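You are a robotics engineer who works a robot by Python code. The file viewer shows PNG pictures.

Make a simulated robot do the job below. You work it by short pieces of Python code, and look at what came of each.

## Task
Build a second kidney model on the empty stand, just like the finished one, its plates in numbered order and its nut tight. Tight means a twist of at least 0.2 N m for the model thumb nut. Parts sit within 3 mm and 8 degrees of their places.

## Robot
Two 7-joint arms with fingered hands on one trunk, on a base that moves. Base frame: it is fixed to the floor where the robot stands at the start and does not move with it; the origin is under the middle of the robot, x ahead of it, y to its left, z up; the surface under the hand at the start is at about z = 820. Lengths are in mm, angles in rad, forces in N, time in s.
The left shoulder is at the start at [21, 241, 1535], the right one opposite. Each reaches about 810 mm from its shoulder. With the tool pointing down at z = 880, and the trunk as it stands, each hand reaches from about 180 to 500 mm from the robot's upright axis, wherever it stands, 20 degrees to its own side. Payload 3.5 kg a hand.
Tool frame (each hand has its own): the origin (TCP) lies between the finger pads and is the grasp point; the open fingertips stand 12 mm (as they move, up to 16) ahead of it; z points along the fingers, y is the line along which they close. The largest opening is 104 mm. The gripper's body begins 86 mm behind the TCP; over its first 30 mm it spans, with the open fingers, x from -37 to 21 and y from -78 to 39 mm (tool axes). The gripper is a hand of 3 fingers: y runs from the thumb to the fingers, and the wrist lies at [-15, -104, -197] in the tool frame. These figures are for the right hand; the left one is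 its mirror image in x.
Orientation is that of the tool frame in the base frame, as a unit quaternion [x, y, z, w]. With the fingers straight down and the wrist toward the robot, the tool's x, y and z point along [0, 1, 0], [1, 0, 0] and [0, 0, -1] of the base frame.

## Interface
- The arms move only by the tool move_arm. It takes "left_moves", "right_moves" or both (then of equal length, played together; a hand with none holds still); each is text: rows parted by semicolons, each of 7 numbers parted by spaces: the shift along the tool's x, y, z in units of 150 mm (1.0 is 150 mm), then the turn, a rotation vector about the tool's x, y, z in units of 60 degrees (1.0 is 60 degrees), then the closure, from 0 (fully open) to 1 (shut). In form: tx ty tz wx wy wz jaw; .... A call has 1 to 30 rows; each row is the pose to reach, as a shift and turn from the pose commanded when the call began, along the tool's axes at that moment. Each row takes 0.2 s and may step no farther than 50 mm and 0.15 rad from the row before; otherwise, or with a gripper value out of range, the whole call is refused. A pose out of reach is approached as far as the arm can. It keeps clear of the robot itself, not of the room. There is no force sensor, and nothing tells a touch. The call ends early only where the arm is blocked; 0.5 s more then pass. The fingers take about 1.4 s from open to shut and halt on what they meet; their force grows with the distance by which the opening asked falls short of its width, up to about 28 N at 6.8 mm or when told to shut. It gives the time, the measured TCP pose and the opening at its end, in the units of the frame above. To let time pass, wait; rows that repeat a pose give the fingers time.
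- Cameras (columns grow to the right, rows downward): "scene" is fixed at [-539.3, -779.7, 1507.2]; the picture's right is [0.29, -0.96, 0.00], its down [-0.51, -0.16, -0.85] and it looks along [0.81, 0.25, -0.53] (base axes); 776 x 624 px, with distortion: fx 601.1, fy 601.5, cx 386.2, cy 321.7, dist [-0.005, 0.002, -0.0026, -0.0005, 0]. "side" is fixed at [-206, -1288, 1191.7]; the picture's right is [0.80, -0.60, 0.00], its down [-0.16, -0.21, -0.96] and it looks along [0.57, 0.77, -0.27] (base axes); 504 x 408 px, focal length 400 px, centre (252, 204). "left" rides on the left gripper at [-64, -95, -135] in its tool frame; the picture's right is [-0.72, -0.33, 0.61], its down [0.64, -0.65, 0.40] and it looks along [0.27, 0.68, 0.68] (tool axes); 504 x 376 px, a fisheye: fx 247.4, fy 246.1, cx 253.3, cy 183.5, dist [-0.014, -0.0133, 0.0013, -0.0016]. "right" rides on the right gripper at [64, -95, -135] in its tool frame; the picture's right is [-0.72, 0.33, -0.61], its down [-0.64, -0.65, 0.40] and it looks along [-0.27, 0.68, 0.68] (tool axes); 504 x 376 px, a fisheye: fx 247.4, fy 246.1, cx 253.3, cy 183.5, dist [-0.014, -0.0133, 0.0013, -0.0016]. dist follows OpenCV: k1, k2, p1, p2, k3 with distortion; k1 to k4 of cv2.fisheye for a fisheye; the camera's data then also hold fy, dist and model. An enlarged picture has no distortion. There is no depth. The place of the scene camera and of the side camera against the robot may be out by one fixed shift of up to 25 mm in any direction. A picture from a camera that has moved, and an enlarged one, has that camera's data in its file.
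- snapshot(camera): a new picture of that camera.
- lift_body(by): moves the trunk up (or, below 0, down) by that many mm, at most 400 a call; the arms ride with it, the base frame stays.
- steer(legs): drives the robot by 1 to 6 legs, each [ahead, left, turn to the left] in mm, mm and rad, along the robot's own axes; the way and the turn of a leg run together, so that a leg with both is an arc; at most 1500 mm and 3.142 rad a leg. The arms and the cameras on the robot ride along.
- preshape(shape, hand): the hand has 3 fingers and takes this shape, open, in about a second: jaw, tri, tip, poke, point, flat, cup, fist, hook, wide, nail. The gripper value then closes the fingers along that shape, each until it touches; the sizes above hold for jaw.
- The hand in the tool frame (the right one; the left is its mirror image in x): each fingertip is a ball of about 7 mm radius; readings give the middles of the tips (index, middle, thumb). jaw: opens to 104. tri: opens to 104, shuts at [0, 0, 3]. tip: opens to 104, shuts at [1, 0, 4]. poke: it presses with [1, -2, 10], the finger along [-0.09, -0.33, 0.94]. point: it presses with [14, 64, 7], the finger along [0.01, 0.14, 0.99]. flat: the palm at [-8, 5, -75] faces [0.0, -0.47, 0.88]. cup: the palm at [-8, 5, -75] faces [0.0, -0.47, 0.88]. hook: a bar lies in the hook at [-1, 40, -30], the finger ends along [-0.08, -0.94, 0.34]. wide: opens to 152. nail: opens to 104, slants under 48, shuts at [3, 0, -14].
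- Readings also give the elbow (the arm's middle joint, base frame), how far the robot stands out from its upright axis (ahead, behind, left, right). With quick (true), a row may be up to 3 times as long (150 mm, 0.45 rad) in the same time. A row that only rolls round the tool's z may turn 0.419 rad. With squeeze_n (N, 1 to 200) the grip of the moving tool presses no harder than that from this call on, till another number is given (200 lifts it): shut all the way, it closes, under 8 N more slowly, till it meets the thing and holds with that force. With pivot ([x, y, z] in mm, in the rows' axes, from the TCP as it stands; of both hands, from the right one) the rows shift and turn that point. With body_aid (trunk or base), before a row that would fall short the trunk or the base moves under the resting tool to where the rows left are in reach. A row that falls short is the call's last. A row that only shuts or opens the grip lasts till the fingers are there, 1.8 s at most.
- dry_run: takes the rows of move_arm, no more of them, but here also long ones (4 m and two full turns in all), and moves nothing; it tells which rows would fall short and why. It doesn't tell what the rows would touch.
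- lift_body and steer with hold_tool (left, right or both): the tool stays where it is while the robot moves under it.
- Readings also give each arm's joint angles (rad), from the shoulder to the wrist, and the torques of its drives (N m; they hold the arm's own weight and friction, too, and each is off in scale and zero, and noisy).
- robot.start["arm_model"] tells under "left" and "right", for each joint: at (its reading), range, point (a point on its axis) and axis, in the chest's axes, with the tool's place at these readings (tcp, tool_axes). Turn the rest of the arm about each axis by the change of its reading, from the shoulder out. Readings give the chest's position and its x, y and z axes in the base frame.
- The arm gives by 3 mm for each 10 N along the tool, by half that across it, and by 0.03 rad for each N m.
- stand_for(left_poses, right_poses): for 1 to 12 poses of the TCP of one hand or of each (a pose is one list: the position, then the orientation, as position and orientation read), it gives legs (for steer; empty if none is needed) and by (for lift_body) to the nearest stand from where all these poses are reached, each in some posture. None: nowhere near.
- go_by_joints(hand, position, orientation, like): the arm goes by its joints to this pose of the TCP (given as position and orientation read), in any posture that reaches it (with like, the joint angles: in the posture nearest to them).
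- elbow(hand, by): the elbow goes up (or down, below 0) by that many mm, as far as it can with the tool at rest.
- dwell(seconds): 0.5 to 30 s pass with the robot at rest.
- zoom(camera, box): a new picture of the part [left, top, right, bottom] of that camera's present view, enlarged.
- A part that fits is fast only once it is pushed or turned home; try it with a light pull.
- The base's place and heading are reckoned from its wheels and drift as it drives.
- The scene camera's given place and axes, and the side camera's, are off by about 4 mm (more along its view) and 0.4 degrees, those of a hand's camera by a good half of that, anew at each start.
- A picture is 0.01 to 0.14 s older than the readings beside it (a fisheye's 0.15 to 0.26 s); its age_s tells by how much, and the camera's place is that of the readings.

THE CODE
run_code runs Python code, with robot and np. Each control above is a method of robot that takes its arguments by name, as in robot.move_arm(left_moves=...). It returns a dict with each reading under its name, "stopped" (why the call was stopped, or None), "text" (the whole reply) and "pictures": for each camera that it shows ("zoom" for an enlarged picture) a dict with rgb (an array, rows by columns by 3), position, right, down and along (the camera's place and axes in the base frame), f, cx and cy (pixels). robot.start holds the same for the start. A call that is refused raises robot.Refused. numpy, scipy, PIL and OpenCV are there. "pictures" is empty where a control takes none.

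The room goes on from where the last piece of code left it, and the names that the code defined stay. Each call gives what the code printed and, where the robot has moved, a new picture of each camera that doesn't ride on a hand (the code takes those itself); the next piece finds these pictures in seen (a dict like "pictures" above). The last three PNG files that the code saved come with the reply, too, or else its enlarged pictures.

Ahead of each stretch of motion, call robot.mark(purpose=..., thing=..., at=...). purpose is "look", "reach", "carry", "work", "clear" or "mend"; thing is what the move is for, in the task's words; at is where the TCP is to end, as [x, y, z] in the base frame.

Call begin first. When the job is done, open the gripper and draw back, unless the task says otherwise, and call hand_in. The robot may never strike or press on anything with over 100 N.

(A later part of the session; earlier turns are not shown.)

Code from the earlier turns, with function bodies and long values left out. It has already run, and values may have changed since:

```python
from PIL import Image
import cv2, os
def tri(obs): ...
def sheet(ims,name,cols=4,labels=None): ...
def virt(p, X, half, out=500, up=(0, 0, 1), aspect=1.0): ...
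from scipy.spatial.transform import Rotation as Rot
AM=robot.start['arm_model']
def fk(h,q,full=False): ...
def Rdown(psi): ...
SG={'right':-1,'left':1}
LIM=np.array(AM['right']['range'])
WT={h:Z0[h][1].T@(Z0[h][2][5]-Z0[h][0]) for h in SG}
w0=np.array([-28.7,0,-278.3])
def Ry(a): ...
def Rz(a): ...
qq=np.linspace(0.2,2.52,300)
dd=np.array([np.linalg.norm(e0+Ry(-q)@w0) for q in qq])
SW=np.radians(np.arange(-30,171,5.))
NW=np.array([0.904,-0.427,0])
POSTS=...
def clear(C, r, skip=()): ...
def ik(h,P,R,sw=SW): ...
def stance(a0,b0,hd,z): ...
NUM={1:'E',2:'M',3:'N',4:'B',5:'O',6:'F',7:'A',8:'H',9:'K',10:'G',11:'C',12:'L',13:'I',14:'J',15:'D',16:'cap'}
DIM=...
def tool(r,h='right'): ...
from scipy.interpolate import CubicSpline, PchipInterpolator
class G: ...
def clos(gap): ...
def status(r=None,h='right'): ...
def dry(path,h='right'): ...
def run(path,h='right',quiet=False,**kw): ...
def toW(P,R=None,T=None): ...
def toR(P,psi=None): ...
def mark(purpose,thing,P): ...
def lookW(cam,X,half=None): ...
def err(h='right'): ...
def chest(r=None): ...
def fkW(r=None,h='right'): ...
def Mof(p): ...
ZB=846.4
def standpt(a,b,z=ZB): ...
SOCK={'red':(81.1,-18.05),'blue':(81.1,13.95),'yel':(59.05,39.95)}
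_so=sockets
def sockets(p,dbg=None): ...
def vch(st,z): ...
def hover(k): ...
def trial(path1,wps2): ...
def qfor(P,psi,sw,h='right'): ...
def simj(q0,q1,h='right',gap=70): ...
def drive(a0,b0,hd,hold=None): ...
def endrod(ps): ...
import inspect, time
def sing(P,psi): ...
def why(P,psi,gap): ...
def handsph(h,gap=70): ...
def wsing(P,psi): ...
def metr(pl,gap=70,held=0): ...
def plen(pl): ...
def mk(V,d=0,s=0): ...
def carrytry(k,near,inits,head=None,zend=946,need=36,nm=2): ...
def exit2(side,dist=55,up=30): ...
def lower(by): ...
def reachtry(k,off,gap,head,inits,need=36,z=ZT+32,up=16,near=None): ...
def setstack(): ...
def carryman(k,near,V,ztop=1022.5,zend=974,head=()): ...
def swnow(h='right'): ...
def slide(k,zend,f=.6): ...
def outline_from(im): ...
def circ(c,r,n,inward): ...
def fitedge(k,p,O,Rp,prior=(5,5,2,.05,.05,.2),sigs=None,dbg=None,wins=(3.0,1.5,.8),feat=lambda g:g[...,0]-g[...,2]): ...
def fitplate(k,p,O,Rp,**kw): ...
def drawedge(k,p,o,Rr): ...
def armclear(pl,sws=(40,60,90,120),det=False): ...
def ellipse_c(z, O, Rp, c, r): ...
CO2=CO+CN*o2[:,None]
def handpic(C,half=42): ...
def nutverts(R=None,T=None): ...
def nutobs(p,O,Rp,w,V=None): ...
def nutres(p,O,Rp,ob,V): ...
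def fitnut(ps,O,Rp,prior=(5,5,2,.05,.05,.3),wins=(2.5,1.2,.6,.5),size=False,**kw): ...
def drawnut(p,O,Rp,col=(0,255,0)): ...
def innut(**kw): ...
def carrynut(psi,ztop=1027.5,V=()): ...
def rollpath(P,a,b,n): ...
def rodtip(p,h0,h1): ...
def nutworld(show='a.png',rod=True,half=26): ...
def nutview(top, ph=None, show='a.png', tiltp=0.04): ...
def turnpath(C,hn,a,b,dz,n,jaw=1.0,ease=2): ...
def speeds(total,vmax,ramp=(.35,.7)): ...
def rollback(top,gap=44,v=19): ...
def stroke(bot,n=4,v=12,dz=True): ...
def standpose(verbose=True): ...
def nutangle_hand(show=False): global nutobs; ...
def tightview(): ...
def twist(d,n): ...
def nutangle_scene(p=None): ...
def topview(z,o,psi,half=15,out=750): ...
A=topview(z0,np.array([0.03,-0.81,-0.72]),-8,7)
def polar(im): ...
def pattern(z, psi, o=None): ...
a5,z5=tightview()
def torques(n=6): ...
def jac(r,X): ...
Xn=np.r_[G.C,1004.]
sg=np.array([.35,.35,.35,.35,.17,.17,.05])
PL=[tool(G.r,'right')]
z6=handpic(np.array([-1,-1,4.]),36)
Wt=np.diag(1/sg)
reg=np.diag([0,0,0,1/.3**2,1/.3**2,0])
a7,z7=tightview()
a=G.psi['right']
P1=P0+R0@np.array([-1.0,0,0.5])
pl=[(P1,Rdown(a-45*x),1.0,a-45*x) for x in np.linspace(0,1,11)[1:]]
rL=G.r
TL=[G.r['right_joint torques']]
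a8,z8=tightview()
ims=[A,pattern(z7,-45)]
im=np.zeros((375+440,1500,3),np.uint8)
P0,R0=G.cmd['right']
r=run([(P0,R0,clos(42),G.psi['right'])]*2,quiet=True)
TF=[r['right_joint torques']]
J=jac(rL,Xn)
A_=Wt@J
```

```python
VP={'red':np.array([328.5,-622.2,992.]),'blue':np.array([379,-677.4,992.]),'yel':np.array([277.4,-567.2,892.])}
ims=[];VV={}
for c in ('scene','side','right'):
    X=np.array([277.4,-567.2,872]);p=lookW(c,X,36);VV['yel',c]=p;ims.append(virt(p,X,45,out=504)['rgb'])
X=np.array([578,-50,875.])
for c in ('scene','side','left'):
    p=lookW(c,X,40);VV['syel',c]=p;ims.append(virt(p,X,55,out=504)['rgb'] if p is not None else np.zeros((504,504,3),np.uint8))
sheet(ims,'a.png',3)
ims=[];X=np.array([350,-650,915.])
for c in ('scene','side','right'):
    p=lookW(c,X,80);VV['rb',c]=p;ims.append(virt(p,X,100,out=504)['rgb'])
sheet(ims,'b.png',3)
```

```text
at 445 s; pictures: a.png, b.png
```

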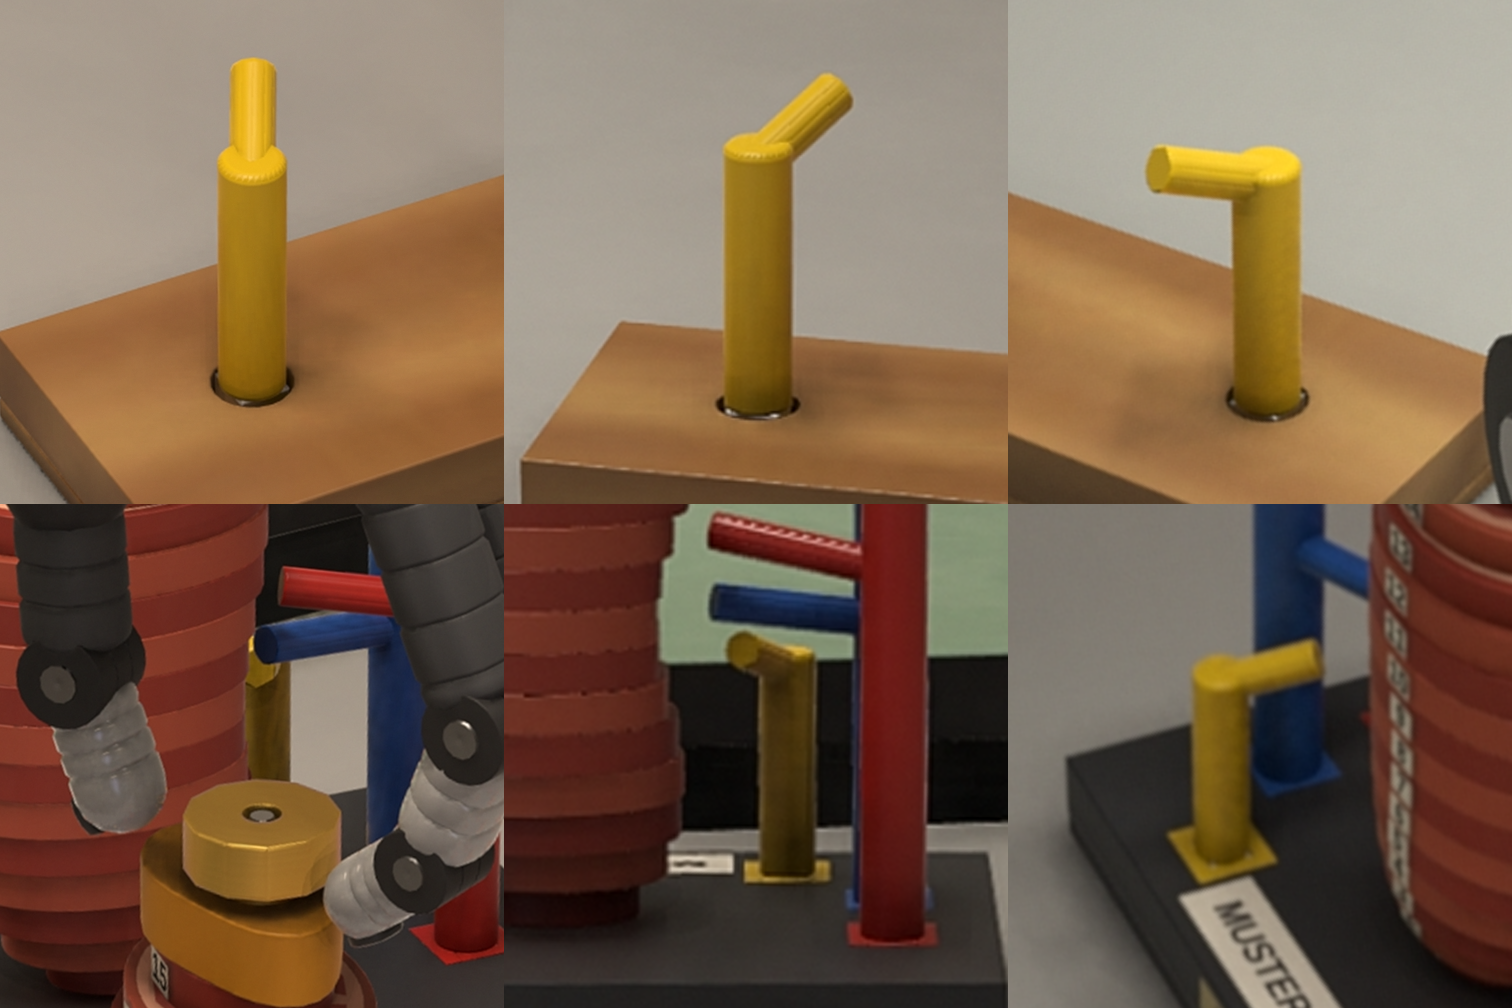

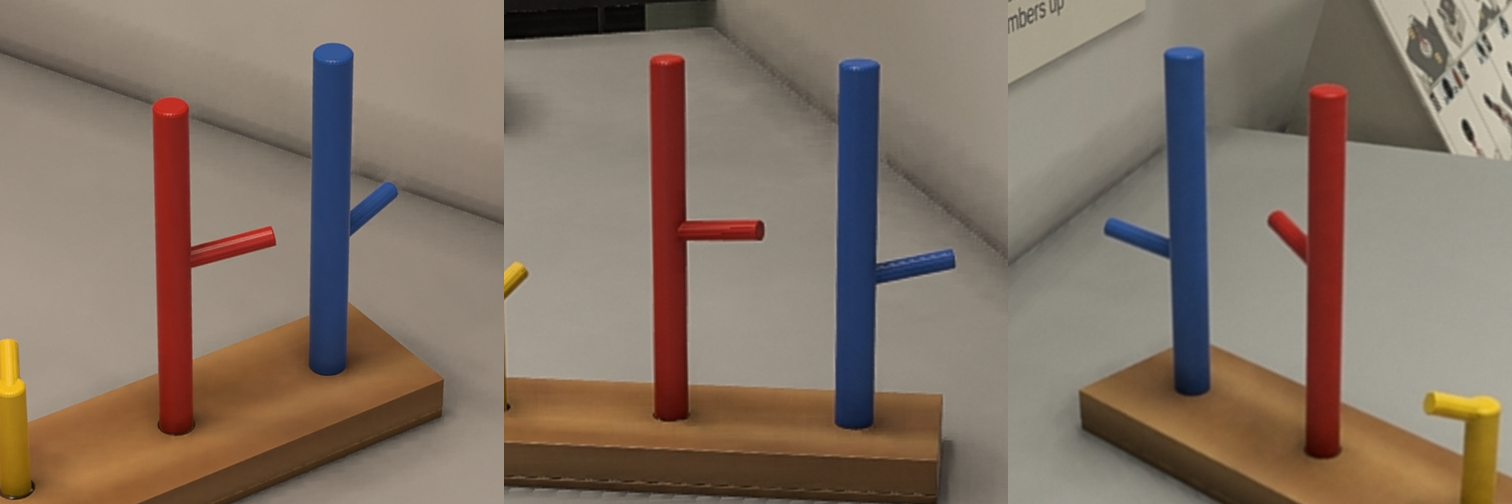

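```python
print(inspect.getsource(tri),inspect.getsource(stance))
def vp(key,X,half): return virt(VV[key],X,half,out=504)
X=np.array([277.4,-567.2,872]);v1,v2,v3=[vp(('yel',c),X,45) for c in ('scene','side','right')]
top=tri([(v1,252,160),(v2,254,147)]);tip=tri([(v1,253,70),(v2,334,88)]);print(top,tip)
X=np.array([578,-50,875.]);s1,s2,s3=[vp(('syel',c),X,55) for c in ('scene','side','left')]
print('sample yel',tri([(s1,260,160),(s2,239,148)]),tri([(s2,283,148),(s1,268,150)]),tri([(s2,239,148),(s3,307,153)]),tri([(s2,283,148),(s3,212,163)]))
SK={n:standpt(*SOCK[n]) for n in SOCK};print(SK)
DEL={'yel':-85,'red':-79,'blue':-81}
allposts=dict(POSTS)
def hclear(P,psi,posts,gap=40):
    c,r=handsph('right',gap);C=P+c@Rdown(psi).T;best=(792-C@NW-r).min()
    for (x,y,z,rr) in posts: best=min(best,(np.sqrt(np.maximum(np.hypot(C[:,0]-x,C[:,1]-y)-rr,0)**2+np.maximum(C[:,2]-z,0)**2)-r).min())
    return best
fixed=[POSTS[n] for n in ('rod','sample','samplebody','samplelow','sred','sblue','stack','stacktop')]+[(G.rod[0],G.rod[1],1009,14)]
YS=np.arange(-180,181,15);print('          '+''.join('%4d'%y for y in YS))
def line(n,P,posts): print('%-10s'%n+''.join('%4d'%min(99,hclear(P+Rdown(y)[:,0]*2.5,y,posts)) for y in YS))
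line('yel rack',np.r_[VP['yel'][:2],876],[POSTS[n] for n in ('red','blue','rbr')]);line('yel sock',np.r_[SK['yel'][:2],880],fixed)
line('red rack',np.r_[VP['red'][:2],975],[POSTS['blue']]);line('blue rack',np.r_[VP['blue'][:2],975],[POSTS['red']])
line('red 1st',np.r_[SK['red'][:2],979],fixed);line('blue 1st',np.r_[SK['blue'][:2],979],fixed)
line('red 2nd',np.r_[SK['red'][:2],979],fixed+[(SK['blue'][0],SK['blue'][1],996,8)]);line('blue 2nd',np.r_[SK['blue'][:2],979],fixed+[(SK['red'][0],SK['red'][1],996,7)])
```

```text
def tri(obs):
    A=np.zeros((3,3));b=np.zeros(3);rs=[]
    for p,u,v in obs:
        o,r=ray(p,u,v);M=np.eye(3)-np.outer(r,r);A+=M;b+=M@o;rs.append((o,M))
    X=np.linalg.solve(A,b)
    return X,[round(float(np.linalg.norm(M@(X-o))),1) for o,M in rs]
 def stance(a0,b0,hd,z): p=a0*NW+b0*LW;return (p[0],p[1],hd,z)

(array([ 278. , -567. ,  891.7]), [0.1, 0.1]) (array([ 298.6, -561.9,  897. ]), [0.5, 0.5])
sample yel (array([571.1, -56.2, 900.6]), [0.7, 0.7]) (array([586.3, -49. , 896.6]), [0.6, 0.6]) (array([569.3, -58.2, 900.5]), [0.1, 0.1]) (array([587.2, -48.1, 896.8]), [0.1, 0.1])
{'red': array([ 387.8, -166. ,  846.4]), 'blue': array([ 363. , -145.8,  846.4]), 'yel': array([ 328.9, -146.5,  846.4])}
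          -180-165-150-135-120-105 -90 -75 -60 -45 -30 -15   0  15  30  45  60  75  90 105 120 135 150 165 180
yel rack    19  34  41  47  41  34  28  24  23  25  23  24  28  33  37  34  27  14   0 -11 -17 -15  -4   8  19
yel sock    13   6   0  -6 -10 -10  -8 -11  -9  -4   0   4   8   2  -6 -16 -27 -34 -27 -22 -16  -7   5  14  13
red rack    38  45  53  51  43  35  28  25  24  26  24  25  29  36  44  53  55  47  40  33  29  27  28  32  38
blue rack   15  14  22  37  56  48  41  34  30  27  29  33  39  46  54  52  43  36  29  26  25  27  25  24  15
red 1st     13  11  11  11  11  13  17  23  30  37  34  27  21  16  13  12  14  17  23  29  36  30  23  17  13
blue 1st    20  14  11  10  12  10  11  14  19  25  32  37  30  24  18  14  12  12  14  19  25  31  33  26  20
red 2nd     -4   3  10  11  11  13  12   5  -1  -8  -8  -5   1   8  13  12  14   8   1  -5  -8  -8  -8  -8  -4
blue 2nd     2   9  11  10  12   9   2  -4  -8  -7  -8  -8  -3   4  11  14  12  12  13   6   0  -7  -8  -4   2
at 445 s; pictures: none, as the robot has not moved
```

```python
DEL['yel']=-83.0;VP['yel']=np.array([278.,-567,892])
def stackpts():
    t=np.radians(np.arange(0,360,6));out=[]
    for n in range(1,16):
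        c,L,W=DIM[NUM[n]]
        for z in (ZB+8.9*(n-1),ZB+8.9*n): out.append(np.c_[c+L*np.cos(t),W*np.sin(t),0*t+z])
    for z in (981,988,994.5): out.append(np.c_[CO2,np.full(len(CO2),z)])
    for z in (999,1009): out+= [np.c_[r*np.cos(t),r*np.sin(t),0*t+z] for r in (13.5,7)]
    Q=np.concatenate(out);return Q@Rz(np.radians(G.phi)).T+np.r_[G.rod[:2],0]
from scipy.spatial import cKDTree
STK=cKDTree(stackpts())
def Rt(psi,tau=0): return Rdown(psi)@Ry(np.radians(tau))
def hcl(P,R,posts=(),gap=34,stack=True,det=False):
    c,r=handsph('right',gap);c=np.r_[c,[WT['right']]];r=np.r_[r,48];C=P+c@R.T;d=792-C@NW-r
    if stack: d=np.minimum(d,STK.query(C)[0]-r)
    for (x,y,z,rr) in posts: d=np.minimum(d,np.sqrt(np.maximum(np.hypot(C[:,0]-x,C[:,1]-y)-rr,0)**2+np.maximum(C[:,2]-z,0)**2)-r)
    return (d.min(),int(d.argmin())) if det else d.min()
samp=[POSTS[n] for n in ('sample','samplebody','samplelow','sred','sblue')]
def gp(X,R): return np.asarray(X,float)-R@[-2.5,0,3.5]     # TCP for fingertips' level at X on the vessel's axis
print('          '+''.join('%4d'%y for y in YS))
def line(n,X,posts,tau=0,d=0): print('%-10s'%n+''.join('%4d'%min(99,hcl(gp(X,Rt(y+d,tau)),Rt(y+d,tau),posts)) for y in YS))
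for tau in (0,-15,-25,15,25):
    print('lean',tau);line('yel rack',np.r_[VP['yel'][:2],876],[POSTS[n] for n in ('red','blue','rbr')],tau);line('yel sock',np.r_[SK['yel'][:2],880],samp,tau,DEL['yel'])
print('tall (by the angle at the rack)')
pb=(SK['blue'][0],SK['blue'][1],996,8);pr=(SK['red'][0],SK['red'][1],996,7)
line('red 1st',np.r_[SK['red'][:2],978],samp,0,-79);line('blue 2nd',np.r_[SK['blue'][:2],978],samp+[pr],0,-81)
line('blue 1st',np.r_[SK['blue'][:2],978],samp,0,-81);line('red 2nd',np.r_[SK['red'][:2],978],samp+[pb],0,-79)
```

```text
-180-165-150-135-120-105 -90 -75 -60 -45 -30 -15   0  15  30  45  60  75  90 105 120 135 150 165 180
lean 0
yel rack    22  34  41  46  40  34  29  26  26  28  25  26  29  33  37  34  27  14   1  -9 -15 -12  -3   9  22
yel sock   -20 -18 -12   0  12  18  17  10   4   0  -1  -1   0  -2  -3  -1   3   9  11   5  -5 -19 -29 -30 -20
lean -15
yel rack   -14   4  12  20  19  18  19  22  26  27  28  32  38  43  49  56  56  47  33  19   4  -9 -18 -18 -14
yel sock   -30 -32 -26 -19 -14  -6  -4  -8  -9  -8  -5   0   0   1   6  10  16  22  29  30  23  14   0 -16 -30
lean -25
yel rack   -26 -14  -5   5   3   6  13  20  26  28  31  34  38  43  50  56  58  51  45  39  23   5 -12 -26 -26
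yel sock   -13 -30 -29 -28 -26 -22 -18 -20 -19 -14  -5  -1   1   5   7  11  16  23  29  30  23  17  12   3 -13
lean 15
yel rack    43  49  55  53  47  41  36  31  28  27  24  20  15  12  13   7   0 -16 -25 -23  -8   3  18  32  43
yel sock   -16  -2   8  16  22  28  25  19  13   8   3   0   0  -3  -8 -11 -15 -14 -13 -23 -32 -33 -23 -19 -16
lean 25
yel rack    43  49  55  54  47  41  37  34  30  27  24  19   8   0  -2  -6 -18 -29 -29 -15   0  16  32  38  43
yel sock    -3   7  11  16  22  28  26  19  13   9   6   2   0  -3  -8 -18 -20 -18 -25 -29 -33 -25 -16 -16  -3
tall (by the angle at the rack)
red 1st     32  38  32  26  20  16  14  15  15  14  16  20  25  32  38  37  31  25  20  17  16  17  21  26  32
blue 2nd     8   2  -3  -7  -5   0   6  12  13  13  11   4  -2  -7  -7  -4  -8  -5   0   7  13  16  15  15   8
blue 1st    19  24  30  36  32  26  20  16  13  13  14  13  14  18  24  30  36  37  31  25  20  16  15  16  19
red 2nd     -3  -8  -7  -6  -8  -5   0   7  13  14  16  13   7   0  -5  -8  -5   0   6  12  16  15   9   2  -3
at 445 s; pictures: none, as the robot has not moved
```

```python
def sc3(P,R,ch,h='right'):
    o,Rb=ch;s=ik(h,Rb.T@(P-o),Rb.T@R,SW[8:31:2])
    if s is None: return -30
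    q,E,W,mg,d=s;S=np.array([20,240.5*SG[h],0])
    C=np.stack([S+(E-S)*0.75,E,E+(W-E)*.3,E+(W-E)*.55,E+(W-E)*.8,np.tile(W,(len(E),1))],1);r=np.array([58,72,58,45,45,48])
    self_=(np.hypot(C[...,0],C[...,1])-np.interp(C[...,2],[-450,-350,-250,0,100],[150,185,180,150,100])-r).min(1)
    return np.minimum(np.minimum(mg*100,clear(C[:,:4]@Rb.T+o,r[:4])),np.minimum(self_+15,577-d)).max()
def job(n,ps,tau,ch):
    za,zb=(876,880) if n=='yel' else (974,978);out=99
    for X,y in ((np.r_[VP[n][:2],za],ps),(np.r_[VP[n][:2],za+30],ps),(np.r_[SK[n][:2],zb],ps+DEL[n]),(np.r_[SK[n][:2],zb+30],ps+DEL[n])):
        R=Rt(y,tau);out=min(out,sc3(toR(gp(X,R)),R,ch))
        if out<-5: break
    return out
res=[];t0=time.time()
for a0 in (-40,0,35):
  for b0 in range(-350,126,50):
    for hd in (-30,-10,8,25):
      for z in (1330,1380,1430,1495):
        ch=vch(stance(a0,b0,hd,z),z);y=max((job('yel',p,t,ch),p) for p,t in ((85,-20),(97,-20),(-100,18)))
        if y[0]<5: continue
        s2={n:max((job(n,p,0,ch),p) for p in (122,140,-60,-35)) for n in ('red','blue')};s1={n:max((job(n,p,0,ch),p) for p in (-30,0,30,60,90)) for n in ('red','blue')}
        for f,s in (('red','blue'),('blue','red')): res.append((min(y[0],s1[f][0],s2[s][0]),(a0,b0,hd,z),f,[(round(a),b) for a,b in (y,s1[f],s2[s])]))
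print(time.time()-t0)
for r in sorted(res,key=lambda r:-r[0])[:25]: print(round(r[0]),*r[1:])
print('hd 8:')
for r in sorted([r for r in res if r[1][2]==8],key=lambda r:-r[0])[:8]: print(round(r[0]),*r[1:])
```

```text
3.438129425048828
hd 8:
at 445 s; pictures: none, as the robot has not moved
```

```python
def det3(P,R,ch,h='right'):
    o,Rb=ch;s=ik(h,Rb.T@(P-o),Rb.T@R,SW[8:31:2])
    if s is None: return 'out'
    q,E,W,mg,d=s;S=np.array([20,240.5*SG[h],0])
    C=np.stack([S+(E-S)*0.75,E,E+(W-E)*.3,E+(W-E)*.55,E+(W-E)*.8,np.tile(W,(len(E),1))],1);r=np.array([58,72,58,45,45,48])
    self_=(np.hypot(C[...,0],C[...,1])-np.interp(C[...,2],[-450,-350,-250,0,100],[150,185,180,150,100])-r).min(1);cl=clear(C[:,:4]@Rb.T+o,r[:4])
    i=np.argmax(np.minimum(np.minimum(mg*100,cl),self_+15));return 'mg %d cl %d self %d d %d sw %d'%(mg[i]*100,cl[i],self_[i]+15,d,np.degrees(SW[8:31:2][i])),q[i].round(1).tolist()
for st in [(35,-225,21,1350),(0,-100,8,1330),(25,125,8,1330),(25,0,0,1330),(25,-100,8,1270)]:
    ch=vch(stance(*st),st[3]);print(st,ch[0].round())
    for ps,tau in ((88,-20),(-100,18)):
        for X,y in ((np.r_[VP['yel'][:2],876],ps),(np.r_[SK['yel'][:2],880],ps-83)):
            R=Rt(y,tau);print('   ',y,det3(toR(gp(X,R)),R,ch))
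```

```text
(35, -225, 21, 1350) [ -52. -214. 1350.]
    88 ('mg 1 cl 228 self 20 d 402 sw 10', [2.8, 0.4, 2.0, 1.8, -2.2, -1.3, -3.0])
    5 ('mg -12 cl 211 self 6 d 466 sw 119', [-1.0, -0.5, -0.6, 1.5, -1.9, -1.0, 1.4])
    -100 ('mg -28 cl 271 self 29 d 335 sw 10', [2.6, 0.0, 2.9, 2.1, 2.1, -0.7, 2.8])
    -183 out
(0, -100, 8, 1330) [ -26.  -88. 1330.]
    88 ('mg 6 cl 251 self 39 d 470 sw 90', [1.5, -0.3, 2.1, 1.5, -0.9, -1.5, -2.9])
    5 ('mg 0 cl 206 self 1 d 393 sw 10', [2.9, -0.4, -2.4, 1.9, 2.3, -0.8, 1.4])
    -100 ('mg -4 cl 252 self 27 d 354 sw 10', [2.7, 0.1, 2.6, 2.0, 2.1, -0.5, 2.4])
    -183 ('mg -38 cl 145 self 39 d 546 sw 29', [2.0, -0.8, 2.9, 0.9, -2.5, -1.7, -2.5])
(25, 125, 8, 1330) [  93.  105. 1330.]
    88 out
    5 ('mg -3 cl 192 self 27 d 269 sw 20', [2.8, -0.4, -2.6, 2.4, 1.4, -0.6, 2.2])
    -100 ('mg 30 cl 191 self 31 d 421 sw 70', [1.9, -0.0, 2.3, 1.7, -1.8, -0.2, 0.5])
    -183 ('mg -29 cl 156 self 46 d 395 sw 40', [2.8, -0.7, -2.9, 1.9, -2.5, -1.5, -2.8])
(25, 0, 0, 1330) [  39.  -11. 1330.]
    88 ('mg 0 cl 258 self 42 d 514 sw 119', [0.9, -0.2, 1.8, 1.2, -0.5, -1.6, -3.0])
    5 ('mg -5 cl 199 self -9 d 340 sw 10', [3.0, -0.3, -2.3, 2.1, 2.1, -0.7, 1.5])
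    -100 ('mg 11 cl 226 self 26 d 370 sw 10', [2.7, 0.2, 2.4, 2.0, 2.1, -0.3, 2.1])
    -183 ('mg -29 cl 144 self 29 d 492 sw 10', [2.5, -0.5, -2.9, 1.3, -2.9, -1.7, -2.6])
(25, -100, 8, 1270) [   7.  -97. 1270.]
    88 ('mg 6 cl 214 self 24 d 419 sw 10', [2.8, 0.2, 2.0, 1.7, -2.3, -1.6, -2.9])
    5 ('mg -26 cl 175 self -2 d 346 sw 119', [-1.4, -0.1, -0.8, 2.1, -2.0, -1.0, 1.3])
    -100 ('mg -6 cl 229 self 32 d 287 sw 10', [3.0, -0.1, 2.6, 2.3, 2.2, -0.5, 2.3])
    -183 ('mg -24 cl 109 self 31 d 498 sw 10', [2.6, -0.4, -2.8, 1.3, -2.8, -1.8, -2.4])
at 445 s; pictures: none, as the robot has not moved
```

```python
T0_,R0_,pts0,ax0=fk('right',np.zeros(7),True);S_=np.array([20,-240.5,0]);print(pts0-S_,w0)
e0=(pts0[3]-S_)*[1,0,1];print(e0.tolist(),np.linalg.norm(e0+Ry(-qq[5])@w0),dd[5])
o,Rb=chest();Pf,Rf=fkW();s=ik('right',Rb.T@(Pf-o),Rb.T@Rf,np.radians([swnow()]));print(s[0][0].round(2).tolist(),G.r['right_joint angles'])
res=[];t0=time.time()
for a0 in (-40,0,35):
  for b0 in range(-350,126,50):
    for hd in (-30,-10,8,25):
      for z in (1330,1380,1430,1495):
        ch=vch(stance(a0,b0,hd,z),z);y=max((job('yel',p,t,ch),p) for p,t in ((85,-20),(97,-20),(-100,18)))
        if y[0]<5: continue
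        s2={n:max((job(n,p,0,ch),p) for p in (122,140,-60,-35)) for n in ('red','blue')};s1={n:max((job(n,p,0,ch),p) for p in (-30,0,30,60,90)) for n in ('red','blue')}
        for f,s in (('red','blue'),('blue','red')): res.append((min(y[0],s1[f][0],s2[s][0]),(a0,b0,hd,z),f,[(round(a),b) for a,b in (y,s1[f],s2[s])]))
print(time.time()-t0)
for r in sorted(res,key=lambda r:-r[0])[:25]: print(round(r[0]),*r[1:])
print('hd 8:')
for r in sorted([r for r in res if r[1][2]==8],key=lambda r:-r[0])[:12]: print(round(r[0]),*r[1:])
```

```text
[[   0.    67.     0. ]
 [   0.     0.     0. ]
 [   0.     0.   -90.5]
 [  28.8   -0.  -301.6]
 [   0.1   -0.  -390.6]
 [   0.1   -0.  -579.9]
 [   0.1   -0.  -635. ]] [ -28.7    0.  -278.3]
[28.77819228698013, -0.0, -301.6329210118683] 582.656852338874 582.620920096912
[-0.43, 0.1, -0.06, 2.09, -0.57, -1.78, 1.73] [-0.429, 0.106, -0.059, 2.089, 2.571, 1.78, -1.408]
23.195059299468994
50 (-40, -300, 25, 1330) blue [(53, 97), (50, 60), (53, 122)]
47 (0, -250, 25, 1380) blue [(50, 97), (47, 60), (52, 122)]
46 (0, -250, 25, 1430) blue [(54, 97), (46, 60), (49, 122)]
46 (0, -300, 25, 1380) blue [(46, 97), (50, 60), (63, 122)]
45 (35, -250, 25, 1380) blue [(45, 97), (52, 90), (45, 140)]
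45 (0, -300, 25, 1330) blue [(47, 97), (60, 90), (45, 122)]
43 (35, -250, 25, 1430) blue [(47, 97), (43, 60), (62, 122)]
43 (0, -200, 25, 1380) blue [(43, 97), (43, 60), (44, 140)]
42 (0, -200, 8, 1330) blue [(42, 97), (46, 60), (47, 122)]
42 (-40, -300, 25, 1380) blue [(51, 97), (49, 60), (42, 122)]
41 (-40, -350, 25, 1330) blue [(41, 97), (49, 60), (53, 122)]
41 (35, -300, 25, 1330) red [(41, 97), (45, 90), (45, 122)]
40 (-40, -250, 25, 1330) blue [(46, 97), (46, 60), (40, 122)]
40 (35, -300, 25, 1380) red [(40, 97), (56, 90), (45, 122)]
40 (35, -300, 25, 1380) blue [(40, 97), (61, 90), (62, 140)]
40 (35, -50, 25, 1430) blue [(42, -100), (40, -30), (49, -60)]
39 (35, -200, 8, 1380) blue [(41, 97), (39, 60), (59, 122)]
39 (0, -150, 25, 1380) red [(39, 97), (39, 60), (41, -60)]
39 (0, 0, 25, 1380) blue [(43, -100), (39, -30), (46, -60)]
39 (35, 0, 25, 1430) blue [(40, -100), (39, -30), (48, -60)]
38 (35, -200, 25, 1430) blue [(43, 97), (38, 60), (47, 140)]
38 (35, 0, 25, 1380) red [(38, -100), (39, -30), (43, -60)]
38 (35, 0, 25, 1380) blue [(38, -100), (39, -30), (45, -60)]
38 (35, 0, 25, 1495) blue [(43, -100), (38, -30), (46, -60)]
38 (35, -200, 25, 1380) red [(38, 97), (42, 60), (40, -60)]
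hd 8:
42 (0, -200, 8, 1330) blue [(42, 97), (46, 60), (47, 122)]
39 (35, -200, 8, 1380) blue [(41, 97), (39, 60), (59, 122)]
36 (35, -150, 8, 1380) blue [(36, 85), (41, 60), (52, 122)]
36 (35, -200, 8, 1430) blue [(36, 97), (37, 60), (39, 122)]
35 (35, 100, 8, 1380) blue [(56, -100), (35, -30), (44, -60)]
35 (35, -200, 8, 1330) blue [(35, 97), (40, 90), (46, 122)]
35 (0, -250, 8, 1330) blue [(35, 97), (37, 60), (54, 122)]
34 (35, 50, 8, 1380) blue [(56, -100), (34, -30), (44, -60)]
34 (0, -50, 8, 1380) red [(34, -100), (36, 60), (37, -60)]
33 (35, -150, 8, 1330) blue [(33, 85), (41, 60), (41, 122)]
33 (0, -150, 8, 1330) blue [(40, 97), (33, 60), (40, 122)]
33 (35, 50, 8, 1330) blue [(48, -100), (33, -30), (39, -60)]
at 445 s; pictures: none, as the robot has not moved
```

```python
def track(q,poses,ch,kn=0.0,qref=None,wts=np.ones(7),sub=2):
    o,Rb=ch;q=np.array(q,float);out=[];Wi=np.diag(1/wts);mid=LIM.mean(1) if qref is None else qref
    for P,R in poses:
        Pc,Rc=Rb.T@(P-o),Rb.T@R
        for it in range(5):
            T,Rt_,pts,axs=fk('right',q,True);J=np.r_[np.cross(axs,(T-pts)/1000).T,axs.T*.3];e=np.r_[(Pc-T)/1000,Rot.from_matrix(Rc@Rt_.T).as_rotvec()*.3]
            free=np.ones(7)
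            for _ in range(3):
                Wf=Wi*free;Jp=Wf@J.T@np.linalg.inv(J@Wf@J.T+1e-5*np.eye(6));dq=Jp@e
                if it==0 and kn: dq+=(np.eye(7)-Jp@J)@(free*kn*(mid-q))
                bad=((q+dq<LIM[:,0])|(q+dq>LIM[:,1]))&(free>0)
                if not bad.any(): break
                free[bad]=0
            q=np.clip(q+dq*min(1,.35/max(abs(dq).max(),1e-9)),LIM[:,0],LIM[:,1])
        T,Rt_=fk('right',q);out.append((q.copy(),np.linalg.norm(Pc-T)+300*Rot.from_matrix(Rc@Rt_.T).magnitude()))
    return out
ch=chest();Pn=np.array([320.,-213,1010]);qa=[0.833,1.206,-1.67,1.724,1.796,-1.124,-2.189];qb=[-0.424,0.173,-0.093,2.098,2.621,1.803,-1.388];qc=[0.749,0.979,-1.663,1.979,0.935,-1.724,-2.878];qd=[-0.805,0.953,-0.253,2.199,2.82,0.878,-1.705]
for kn,ref in ((0,None),(.02,None),(.05,None),(.02,np.array(AM['right']['at'])),(.05,np.array(AM['right']['at']))):
    a=track(qa,[(Pn,Rdown(y)) for y in np.linspace(152,-88,31)[1:]],ch,kn,ref)[-1];b=track(qb,[(Pn,Rdown(y)) for y in np.linspace(-88,242,31)[1:]],ch,kn,ref)[-1];c=track(qb,[(Pn,Rdown(y)) for y in np.linspace(-88,-8,9)[1:]],ch,kn,ref)[-1]
    print(kn,ref is None,(a[0]-qb).round(2).tolist(),round(a[1]),(b[0]-qc).round(2).tolist(),round(b[1]),(c[0]-qd).round(2).tolist())
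```

```text
0 True [0.0, 0.07, -0.06, 0.01, 0.05, 0.04, 0.08] 0 [0.27, -0.05, -0.34, -0.0, 0.12, 0.14, 0.09] 0 [0.01, 0.05, -0.02, 0.01, 0.0, 0.02, 0.05]
0.02 True [0.05, 0.27, -0.21, 0.01, 0.23, 0.12, 0.29] 0 [0.02, -0.01, -0.03, -0.0, 0.02, 0.01, 0.01] 0 [-0.01, 0.0, 0.02, 0.01, 0.02, 0.0, -0.02]
0.05 True [0.04, 0.24, -0.19, 0.01, 0.2, 0.11, 0.26] 0 [-0.2, -0.01, 0.25, -0.0, -0.08, -0.09, -0.08] 0 [0.02, 0.06, -0.04, 0.01, -0.0, 0.02, 0.07]
0.02 False [0.04, 0.25, -0.2, 0.01, 0.21, 0.12, 0.27] 0 [-0.06, -0.0, 0.08, -0.0, -0.02, -0.03, -0.02] 0 [-0.02, -0.02, 0.04, 0.01, 0.03, -0.0, -0.05]
0.05 False [0.03, 0.19, -0.15, 0.01, 0.16, 0.1, 0.2] 0 [-0.11, -0.0, 0.14, -0.0, -0.04, -0.05, -0.04] 0 [-0.01, 0.02, 0.0, 0.01, 0.02, 0.01, 0.01]
at 445 s; pictures: none, as the robot has not moved
```

```python
def seg(K,v=44,w=.147):
    # K: rows [x,y,z,psi,tau]; smooth path, one pose a row
    K=np.array(K,float);D=np.diff(K,axis=0);c=np.maximum(np.linalg.norm(D[:,:3],axis=1)/v,np.radians(np.hypot(D[:,3],D[:,4]))/w);s=np.r_[0,np.cumsum(np.maximum(c,1e-3))]
    return PchipInterpolator(s,K)(np.linspace(0,s[-1],int(np.ceil(s[-1]*1.15))+1)[1:])
def key(X,ps,tau=0,up=0): return np.r_[toR(gp(X,Rt(ps,tau)))+[0,0,up],ps,tau]
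def armcl(q,ch,posts):
    o,Rb=ch;T,R_,pts,_=fk('right',q,True);f=np.linspace(0,1,11);C=np.r_[pts[3]+(pts[5]-pts[3])*f[:,None],[pts[1]+(pts[3]-pts[1])*.7]];r=np.r_[np.interp(f,[0,.12,.3,.4,.9,1],[68,64,56,47,46,48]),56]
    me=(np.hypot(C[:,0],C[:,1])-np.interp(C[:,2],[-450,-350,-250,0,100],[150,185,180,150,100])-r).min();C=toW(o+C@Rb.T);d=np.minimum(792-C@NW-r,STK.query(C)[0]-r)
    for (x,y,z,rr) in posts: d=np.minimum(d,np.sqrt(np.maximum(np.hypot(C[:,0]-x,C[:,1]-y)-rr,0)**2+np.maximum(C[:,2]-z,0)**2)-r)
    return d.min(),me
def preview(q,K,ch,posts=()):
    F=seg(K);tr=track(q,[(f[:3],Rt(f[3],f[4])) for f in F],ch,.015);Q=np.array([t[0] for t in tr]);a=np.array([armcl(x,ch,list(posts)+samp) for x in Q[::2]])
    return Q[-1],(len(F),round(max(t[1] for t in tr)),round(np.minimum(Q-LIM[:,0],LIM[:,1]-Q).min(),2),int(a[:,0].min()),int(a[:,1].min()))
def whole(st,py=95,pb_=70,pr_=125,psd=40,show=True):
    ch0=chest();P0=G.cmd['right'][0];q=G.r['right_joint angles'];out=[];rack=[POSTS['red'],POSTS['blue']]
    Pu=P0+[10,-25,75];q,m=preview(q,[np.r_[P0,-90,0],np.r_[P0+[0,0,35],-85,0],np.r_[Pu,psd,0]],ch0);out.append(('up',m,q))
    x,y,th=G.r['robot x, y, heading'];s=stance(*st);U=Rz(np.radians(s[2])-th);Pd=U@(Pu-[x,y,0])+toR([s[0],s[1],0])*[1,1,0];pd=psd+s[2]-np.degrees(th);dz=1496-st[3]
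    ch1=vch(s,1496);Xy=np.r_[VP['yel'][:2],876];ky=key(Xy,py,-20,40)
    q,m=preview(q,[np.r_[Pd,pd,0],ky+[0,0,dz,0,0]],ch1,rack);out.append(('above',m,q));ch=vch(s,st[3])
    q,m=preview(q,[ky,key(Xy,py,-20),key(Xy,py,-20,40)],ch,rack);out.append(('yel',m,q));Sy=np.r_[SK['yel'][:2],880];a=key(Sy,py-83,-20,35)
    q,m=preview(q,[ky,np.r_[225,-380,930,py-35,-20],np.r_[245,-170,935,py-70,-20],a,key(Sy,py-83,-20),a],ch,rack);out.append(('yel sock',m,q))
    Xb=np.r_[VP['blue'][:2],974];b=key(Xb,pb_,0,45);q,m=preview(q,[a,np.r_[310,-140,1040,py-78,-10],b,key(Xb,pb_),b],ch,rack);out.append(('blue',m,q))
    Sb=np.r_[SK['blue'][:2],978];a=key(Sb,pb_-81,0,35);q,m=preview(q,[b,np.r_[440,-400,1030,pb_-40,0],a,key(Sb,pb_-81),a+[0,0,20,0,0]],ch,rack);out.append(('blue sock',m,q))
    Xr=np.r_[VP['red'][:2],974];b=key(Xr,pr_,0,45);q,m=preview(q,[a+[0,0,20,0,0],b,key(Xr,pr_),b],ch);out.append(('red',m,q))
    Sr=np.r_[SK['red'][:2],978];a=key(Sr,pr_-79,0,35);q,m=preview(q,[b,np.r_[410,-380,1030,pr_-40,0],a,key(Sr,pr_-79)],ch);out.append(('red sock',m,q))
    print(st,py,pb_,pr_,psd,'hand after drive',Pd.round())
    for n,m,q in out: print('   %-10s'%n,m,q.round(1).tolist()) if show else print('  ',n,m[1:],end='')
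    print()
for st in [(35,-200,8,1380),(25,-225,21,1400),(0,-250,25,1420)]: whole(st)
```

```text
Traceback (most recent call last):
  File "code187", line 16, in whole
    Pu=P0+[10,-25,75];q,m=preview(q,[np.r_[P0,-90,0],np.r_[P0+[0,0,35],-85,0],np.r_[Pu,psd,0]],ch0);out.append(('up',m,q))
                          ~~~~~~~^^^^^^^^^^^^^^^^^^^^^^^^^^^^^^^^^^^^^^^^^^^^^^^^^^^^^^^^^^^^^^^^^^
  File "code187", line 12, in preview
    F=seg(K);tr=track(q,[(f[:3],Rt(f[3],f[4])) for f in F],ch,.015);Q=np.array([t[0] for t in tr]);a=np.array([armcl(x,ch,list(posts)+samp) for x in Q[::2]])
                                                                                                               ~~~~~^^^^^^^^^^^^^^^^^^^^^^^
  File "code187", line 8, in armcl
    me=(np.hypot(C[:,0],C[:,1])-np.interp(C[:,2],[-450,-350,-250,0,100],[150,185,180,150,100])-r).min();C=toW(o+C@Rb.T);d=np.minimum(792-C@NW-r,STK.query(C)[0]-r)
                                                                                                          ~~~^^^^^^^^^^
  File "code23", line 9, in toW
    T=G.T if T is None else T;M=Rz(T[3]);Pw=M@(np.array(P,float)-PIV)+PIV+T[:3]
                                            ~^^~~~~~~~~~~~~~~~~~~~~~~
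ValueError: matmul: Input operand 1 has a mismatch in its core dimension 0, with gufunc signature (n?,k),(k,m?)->(n?,m?) (size 12 is different from 3)
at 445 s; pictures: none, as the robot has not moved
```

```python
def armcl(q,ch,posts):
    o,Rb=ch;T,R_,pts,_=fk('right',q,True);f=np.linspace(0,1,11);C=np.r_[pts[3]+(pts[5]-pts[3])*f[:,None],[pts[1]+(pts[3]-pts[1])*.7]];r=np.r_[np.interp(f,[0,.12,.3,.4,.9,1],[68,64,56,47,46,48]),56]
    me=(np.hypot(C[:,0],C[:,1])-np.interp(C[:,2],[-450,-350,-250,0,100],[150,185,180,150,100])-r).min();C=toW(o)+C@(Rz(G.T[3])@Rb).T;d=np.minimum(792-C@NW-r,STK.query(C)[0]-r)
    for (x,y,z,rr) in posts: d=np.minimum(d,np.sqrt(np.maximum(np.hypot(C[:,0]-x,C[:,1]-y)-rr,0)**2+np.maximum(C[:,2]-z,0)**2)-r)
    return d.min(),me
for st in [(35,-200,8,1380),(25,-225,21,1400),(0,-250,25,1420)]: whole(st)
```

```text
(35, -200, 8, 1380) 95 70 125 40 hand after drive [ 201. -538. 1082.]
   up         (18, 49, 0.01, 201, 34) [-0.1, 1.8, -1.1, 2.2, 2.2, 0.3, -1.0]
   above      (9, 0, 0.2, 207, 232) [-0.5, 1.3, -0.3, 1.7, -0.9, 0.6, 0.9]
   yel        (3, 0, 0.67, 84, 221) [-0.5, 1.4, -0.3, 1.7, -0.8, 0.6, 0.9]
   yel sock   (15, 0, 0.18, 106, -53) [0.5, 0.0, -1.3, 1.5, -0.2, -1.7, 1.0]
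   blue       (20, 0, 0.12, 90, 19) [0.3, 1.3, -0.5, 1.2, 2.1, -1.2, -1.6]
   blue sock  (17, 0, 0.1, 101, 43) [0.6, 0.0, -1.0, 1.8, -0.1, -1.9, 1.3]
   red        (21, 0, 0.23, 84, 76) [0.5, 1.2, -0.7, 1.3, 1.9, -1.7, -2.1]
   red sock   (14, 0, 0.34, 85, 110) [0.6, 0.4, -1.0, 1.8, 0.5, -1.2, 0.3]

(25, -225, 21, 1400) 95 70 125 40 hand after drive [ 253. -490. 1082.]
   up         (18, 49, 0.01, 201, 34) [-0.1, 1.8, -1.1, 2.2, 2.2, 0.3, -1.0]
   above      (7, 0, 0.36, 189, 244) [-0.2, 1.6, -1.0, 1.7, 0.4, 0.4, -0.2]
   yel        (3, 0, 0.81, 84, 237) [-0.2, 1.6, -1.0, 1.7, 0.5, 0.5, -0.2]
   yel sock   (15, 0, 0.14, 112, -37) [0.3, 0.0, -0.9, 1.5, 2.6, 1.6, -2.2]
   blue       (20, 537, 0.02, 139, 0) [-0.6, 0.5, -0.3, 2.4, 2.8, 1.1, -2.8]
   blue sock  (17, 489, 0.02, 153, -72) [0.2, -0.3, -0.4, 1.8, 2.4, 1.7, -2.4]
   red        (21, 381, 0.2, 84, -42) [0.1, 1.6, -0.7, 1.4, 2.3, -1.3, -2.3]
   red sock   (14, 0, 0.57, 85, 137) [0.5, 0.5, -0.9, 1.8, 0.4, -1.1, 0.5]

(0, -250, 25, 1420) 95 70 125 40 hand after drive [ 238. -479. 1082.]
   up         (18, 49, 0.01, 201, 34) [-0.1, 1.8, -1.1, 2.2, 2.2, 0.3, -1.0]
   above      (6, 0, 0.39, 186, 243) [-0.1, 1.5, -1.1, 1.6, 0.4, 0.5, -0.1]
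   yel        (3, 0, 0.92, 84, 232) [-0.2, 1.5, -1.1, 1.6, 0.4, 0.5, -0.2]
   yel sock   (15, 0, 0.1, 117, -5) [0.3, 0.0, -0.8, 1.3, 2.7, 1.5, -2.2]
   blue       (20, 245, 0.0, 92, 14) [1.7, 1.6, -2.5, 1.1, 2.9, -0.9, -2.0]
   blue sock  (17, 0, 0.14, 101, 141) [1.1, 0.4, -1.6, 1.7, 0.5, -1.7, 2.0]
   red        (21, 0, 0.34, 84, 138) [1.1, 1.5, -1.8, 1.2, 2.4, -1.3, -2.4]
   red sock   (14, 0, 0.47, 85, 188) [1.0, 0.7, -1.6, 1.7, 0.5, -0.8, 1.0]
at 445 s; pictures: none, as the robot has not moved
```

```python
def wholeA(st,py,tau,pb_,pr_,psd,verbose=False):
    ch0=chest();P0=G.cmd['right'][0];q=G.r['right_joint angles'];out=[];rack=[POSTS['red'],POSTS['blue']]
    def step(n,K,ch,posts=()):
        nonlocal q
        q,m=preview(q,K,ch,posts);out.append((n,m,q));return m[1]<=1 or n=='up'
    Pu=P0+[45,-35,60];step('up',[np.r_[P0,-90,0],np.r_[P0+[0,0,25],-85,0],np.r_[Pu,psd,0]],ch0)
    x,y,th=G.r['robot x, y, heading'];s=stance(*st);U=Rz(np.radians(s[2])-th);Pd=U@(Pu-[x,y,0])+toR([s[0],s[1],0])*[1,1,0];pd=psd+s[2]-np.degrees(th);dz=1496-st[3]
    ch1=vch(s,1496);ch=vch(s,st[3]);Xy=np.r_[VP['yel'][:2],876];ky=key(Xy,py,tau,40);Sy=np.r_[SK['yel'][:2],880];a=key(Sy,py-83,tau,35)
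    Xb=np.r_[VP['blue'][:2],974];b=key(Xb,pb_,0,45);Sb=np.r_[SK['blue'][:2],978];a2=key(Sb,pb_-81,0,35);Xr=np.r_[VP['red'][:2],974];b3=key(Xr,pr_,0,45);Sr=np.r_[SK['red'][:2],978];a3=key(Sr,pr_-79,0,35);u=np.array([0,0,20,0,0])
    for n,K,c in (('above',[np.r_[Pd,pd,0],ky+[0,0,dz,0,0]],ch1),('yel',[ky,key(Xy,py,tau),ky],ch),('yel sock',[ky,np.r_[215,-380,930,py-35,tau],np.r_[235,-170,935,py-70,tau],a,key(Sy,py-83,tau),a],ch),
                  ('blue',[a,np.r_[310,-140,1040,py-78,tau/2],b,key(Xb,pb_),b],ch),('blue sock',[b,np.r_[440,-400,1030,pb_-40,0],a2,key(Sb,pb_-81),a2+u],ch),('red',[a2+u,b3,key(Xr,pr_),b3],ch),('red sock',[b3,np.r_[410,-380,1030,pr_-40,0],a3,key(Sr,pr_-79)],ch)):
        if not step(n,K,c): return -99,out
    return min(min(m[2]*100,m[4]+10) for n,m,q in out[1:]),out
rng=np.random.default_rng(0);R_A=[];t0=time.time()
while time.time()-t0<85:
    par=((int(rng.uniform(-10,35)),int(rng.uniform(-230,-90)),int(rng.uniform(0,35)),int(rng.uniform(1320,1440))),int(rng.uniform(88,108)),-18,int(rng.uniform(45,100)),int(rng.uniform(118,130)),int(rng.uniform(60,100)))
    s,out=wholeA(*par);R_A.append((s,par,out))
print(len(R_A))
for s,par,out in sorted(R_A,key=lambda r:-r[0])[:10]: print(round(s),par,[(float(m[2]),m[4]) for n,m,q in out])
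```

```text
246
3 ((-6, -228, 10, 1368), 107, -18, 48, 127, 79) [(0.01, 36), (0.33, 238), (0.24, 233), (0.22, -2), (0.3, 34), (0.03, 15), (0.09, 41), (0.14, 96)]
1 ((-6, -226, 7, 1336), 103, -18, 53, 122, 60) [(0.0, 36), (0.51, 239), (0.45, 235), (0.12, -3), (0.19, 33), (0.02, 9), (0.01, 34), (0.05, 85)]
-8 ((-8, -203, 3, 1360), 101, -18, 77, 125, 78) [(0.02, 36), (0.5, 232), (0.46, 227), (0.22, -18), (0.27, 9), (0.26, 22), (0.01, 55), (0.05, 79)]
-8 ((-7, -184, 2, 1341), 101, -18, 56, 122, 60) [(0.0, 36), (0.52, 235), (0.48, 231), (0.14, -18), (0.19, 21), (0.03, 15), (0.0, 44), (0.13, 117)]
-10 ((-7, -198, 2, 1338), 90, -18, 65, 120, 60) [(0.0, 36), (0.54, 240), (0.48, 234), (0.12, -20), (0.11, 8), (0.1, 18), (0.0, 49), (0.14, 107)]
-13 ((-7, -192, 2, 1324), 99, -18, 55, 118, 96) [(0.01, 36), (0.63, 238), (0.61, 232), (0.09, -23), (0.14, 2), (0.01, 0), (0.0, 27), (0.13, 114)]
-21 ((8, -175, 4, 1333), 98, -18, 76, 124, 84) [(0.02, 36), (0.43, 243), (0.37, 239), (0.05, -31), (0.08, 25), (0.08, 44), (0.0, 79), (0.05, 104)]
-23 ((18, -192, 1, 1321), 104, -18, 95, 125, 89) [(0.01, 36), (0.55, 241), (0.5, 237), (0.05, -33), (0.09, 23), (0.16, 47), (0.0, 83), (0.12, 116)]
-26 ((-7, -151, 0, 1371), 96, -18, 49, 118, 83) [(0.02, 36), (0.44, 236), (0.41, 224), (0.21, -36), (0.26, -8), (0.08, -14), (0.02, 21), (0.07, 75)]
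-35 ((32, -225, 2, 1323), 101, -18, 57, 124, 91) [(0.02, 36), (0.64, 240), (0.63, 236), (0.05, -45), (0.13, -15), (0.01, -18), (0.0, 12), (0.05, 76)]
at 445 s; pictures: none, as the robot has not moved
```

```python
def wholeB(z,py,tau,pb_,pr_,st=None):
    ch0=chest();P0=G.cmd['right'][0];q=G.r['right_joint angles'];out=[];x,y,th=G.r['robot x, y, heading'];ch=vch((x,y,np.degrees(th)),z);dz=1496-z
    def step(n,K,ch):
        nonlocal q
        q,m=preview(q,K,ch,[POSTS['red'],POSTS['blue']] if 'yel' in n else ());out.append((n,m,q))
    Xy=np.r_[VP['yel'][:2],876];ky=key(Xy,py,tau,40);Sy=np.r_[SK['yel'][:2],880];a=key(Sy,py+277,tau,35)
    Xb=np.r_[VP['blue'][:2],974];b=key(Xb,pb_,0,45);Sb=np.r_[SK['blue'][:2],978];a2=key(Sb,pb_-81,0,35);Xr=np.r_[VP['red'][:2],974];b3=key(Xr,pr_,0,45);Sr=np.r_[SK['red'][:2],978];a3=key(Sr,pr_-79,0,35);u=np.array([0,0,20,0,0])
    step('above',[np.r_[P0,-90,0],np.r_[P0+[0,0,35],-90,0],ky+[0,0,dz,0,0]],ch0)
    for n,K in (('yel',[ky,key(Xy,py,tau),ky]),('yel sock',[ky,np.r_[290,-450,960,-60,10],np.r_[430,-330,980,40,5],np.r_[420,-170,960,150,10],a,key(Sy,py+277,tau),a]),
                ('blue',[a,np.r_[380,-150,1040,150,8],np.r_[420,-400,1040,50,0],b,key(Xb,pb_),b]),('blue sock',[b,np.r_[440,-400,1030,pb_-40,0],a2,key(Sb,pb_-81),a2+u]),('red',[a2+u,b3,key(Xr,pr_),b3]),('red sock',[b3,np.r_[410,-380,1030,pr_-40,0],a3,key(Sr,pr_-79)])): step(n,K,ch)
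    return out
for z in (1340,1390):
    print(z)
    for n,m,q in wholeB(z,-100,18,-35,-28): print('   %-10s'%n,m,q.round(1).tolist())
```

```text
1340
   above      (11, 38, 0.03, 155, -46) [0.3, 0.1, 1.5, 1.8, 2.8, 1.1, -2.7]
   yel        (3, 45, 0.03, 24, 57) [0.3, 0.1, 1.6, 1.8, 2.8, 1.1, -2.7]
   yel sock   (40, 409, 0.0, 37, -36) [-1.2, 2.4, 0.3, 2.2, 2.0, -0.9, -2.0]
   blue       (32, 51, 0.0, 145, 199) [-0.5, 1.0, 1.1, 1.1, 1.1, -1.1, -0.3]
   blue sock  (17, 216, 0.03, 109, 166) [-0.1, 1.1, -0.2, 2.3, 0.9, -2.0, 2.7]
   red        (15, 115, 0.03, 170, 204) [0.6, 2.0, -1.7, 1.4, 0.5, 0.2, 1.6]
   red sock   (14, 151, 0.12, 175, 206) [0.6, 1.1, -1.0, 2.1, 1.0, -1.9, 2.7]
1390
   above      (11, 42, 0.01, 164, -58) [0.1, 0.0, 1.4, 1.6, 2.9, 1.0, -2.5]
   yel        (3, 47, 0.01, 75, 40) [0.1, 0.0, 1.4, 1.6, 2.9, 1.0, -2.5]
   yel sock   (40, 297, 0.01, 41, -38) [0.6, 0.8, -1.2, 1.7, 1.3, -1.8, -1.9]
   blue       (32, 28, 0.0, 104, 183) [1.4, 1.7, -2.3, 0.9, 2.7, -0.3, -0.7]
   blue sock  (17, 204, 0.15, 121, 188) [0.1, 1.1, -0.5, 2.2, 0.9, -1.9, 2.7]
   red        (15, 110, 0.02, 176, 199) [1.4, 2.0, -2.1, 1.3, -0.8, 0.2, 2.6]
   red sock   (14, 103, 0.05, 173, 191) [0.6, 1.0, -1.1, 2.0, 0.8, -1.9, 2.9]
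at 445 s; pictures: none, as the robot has not moved
```

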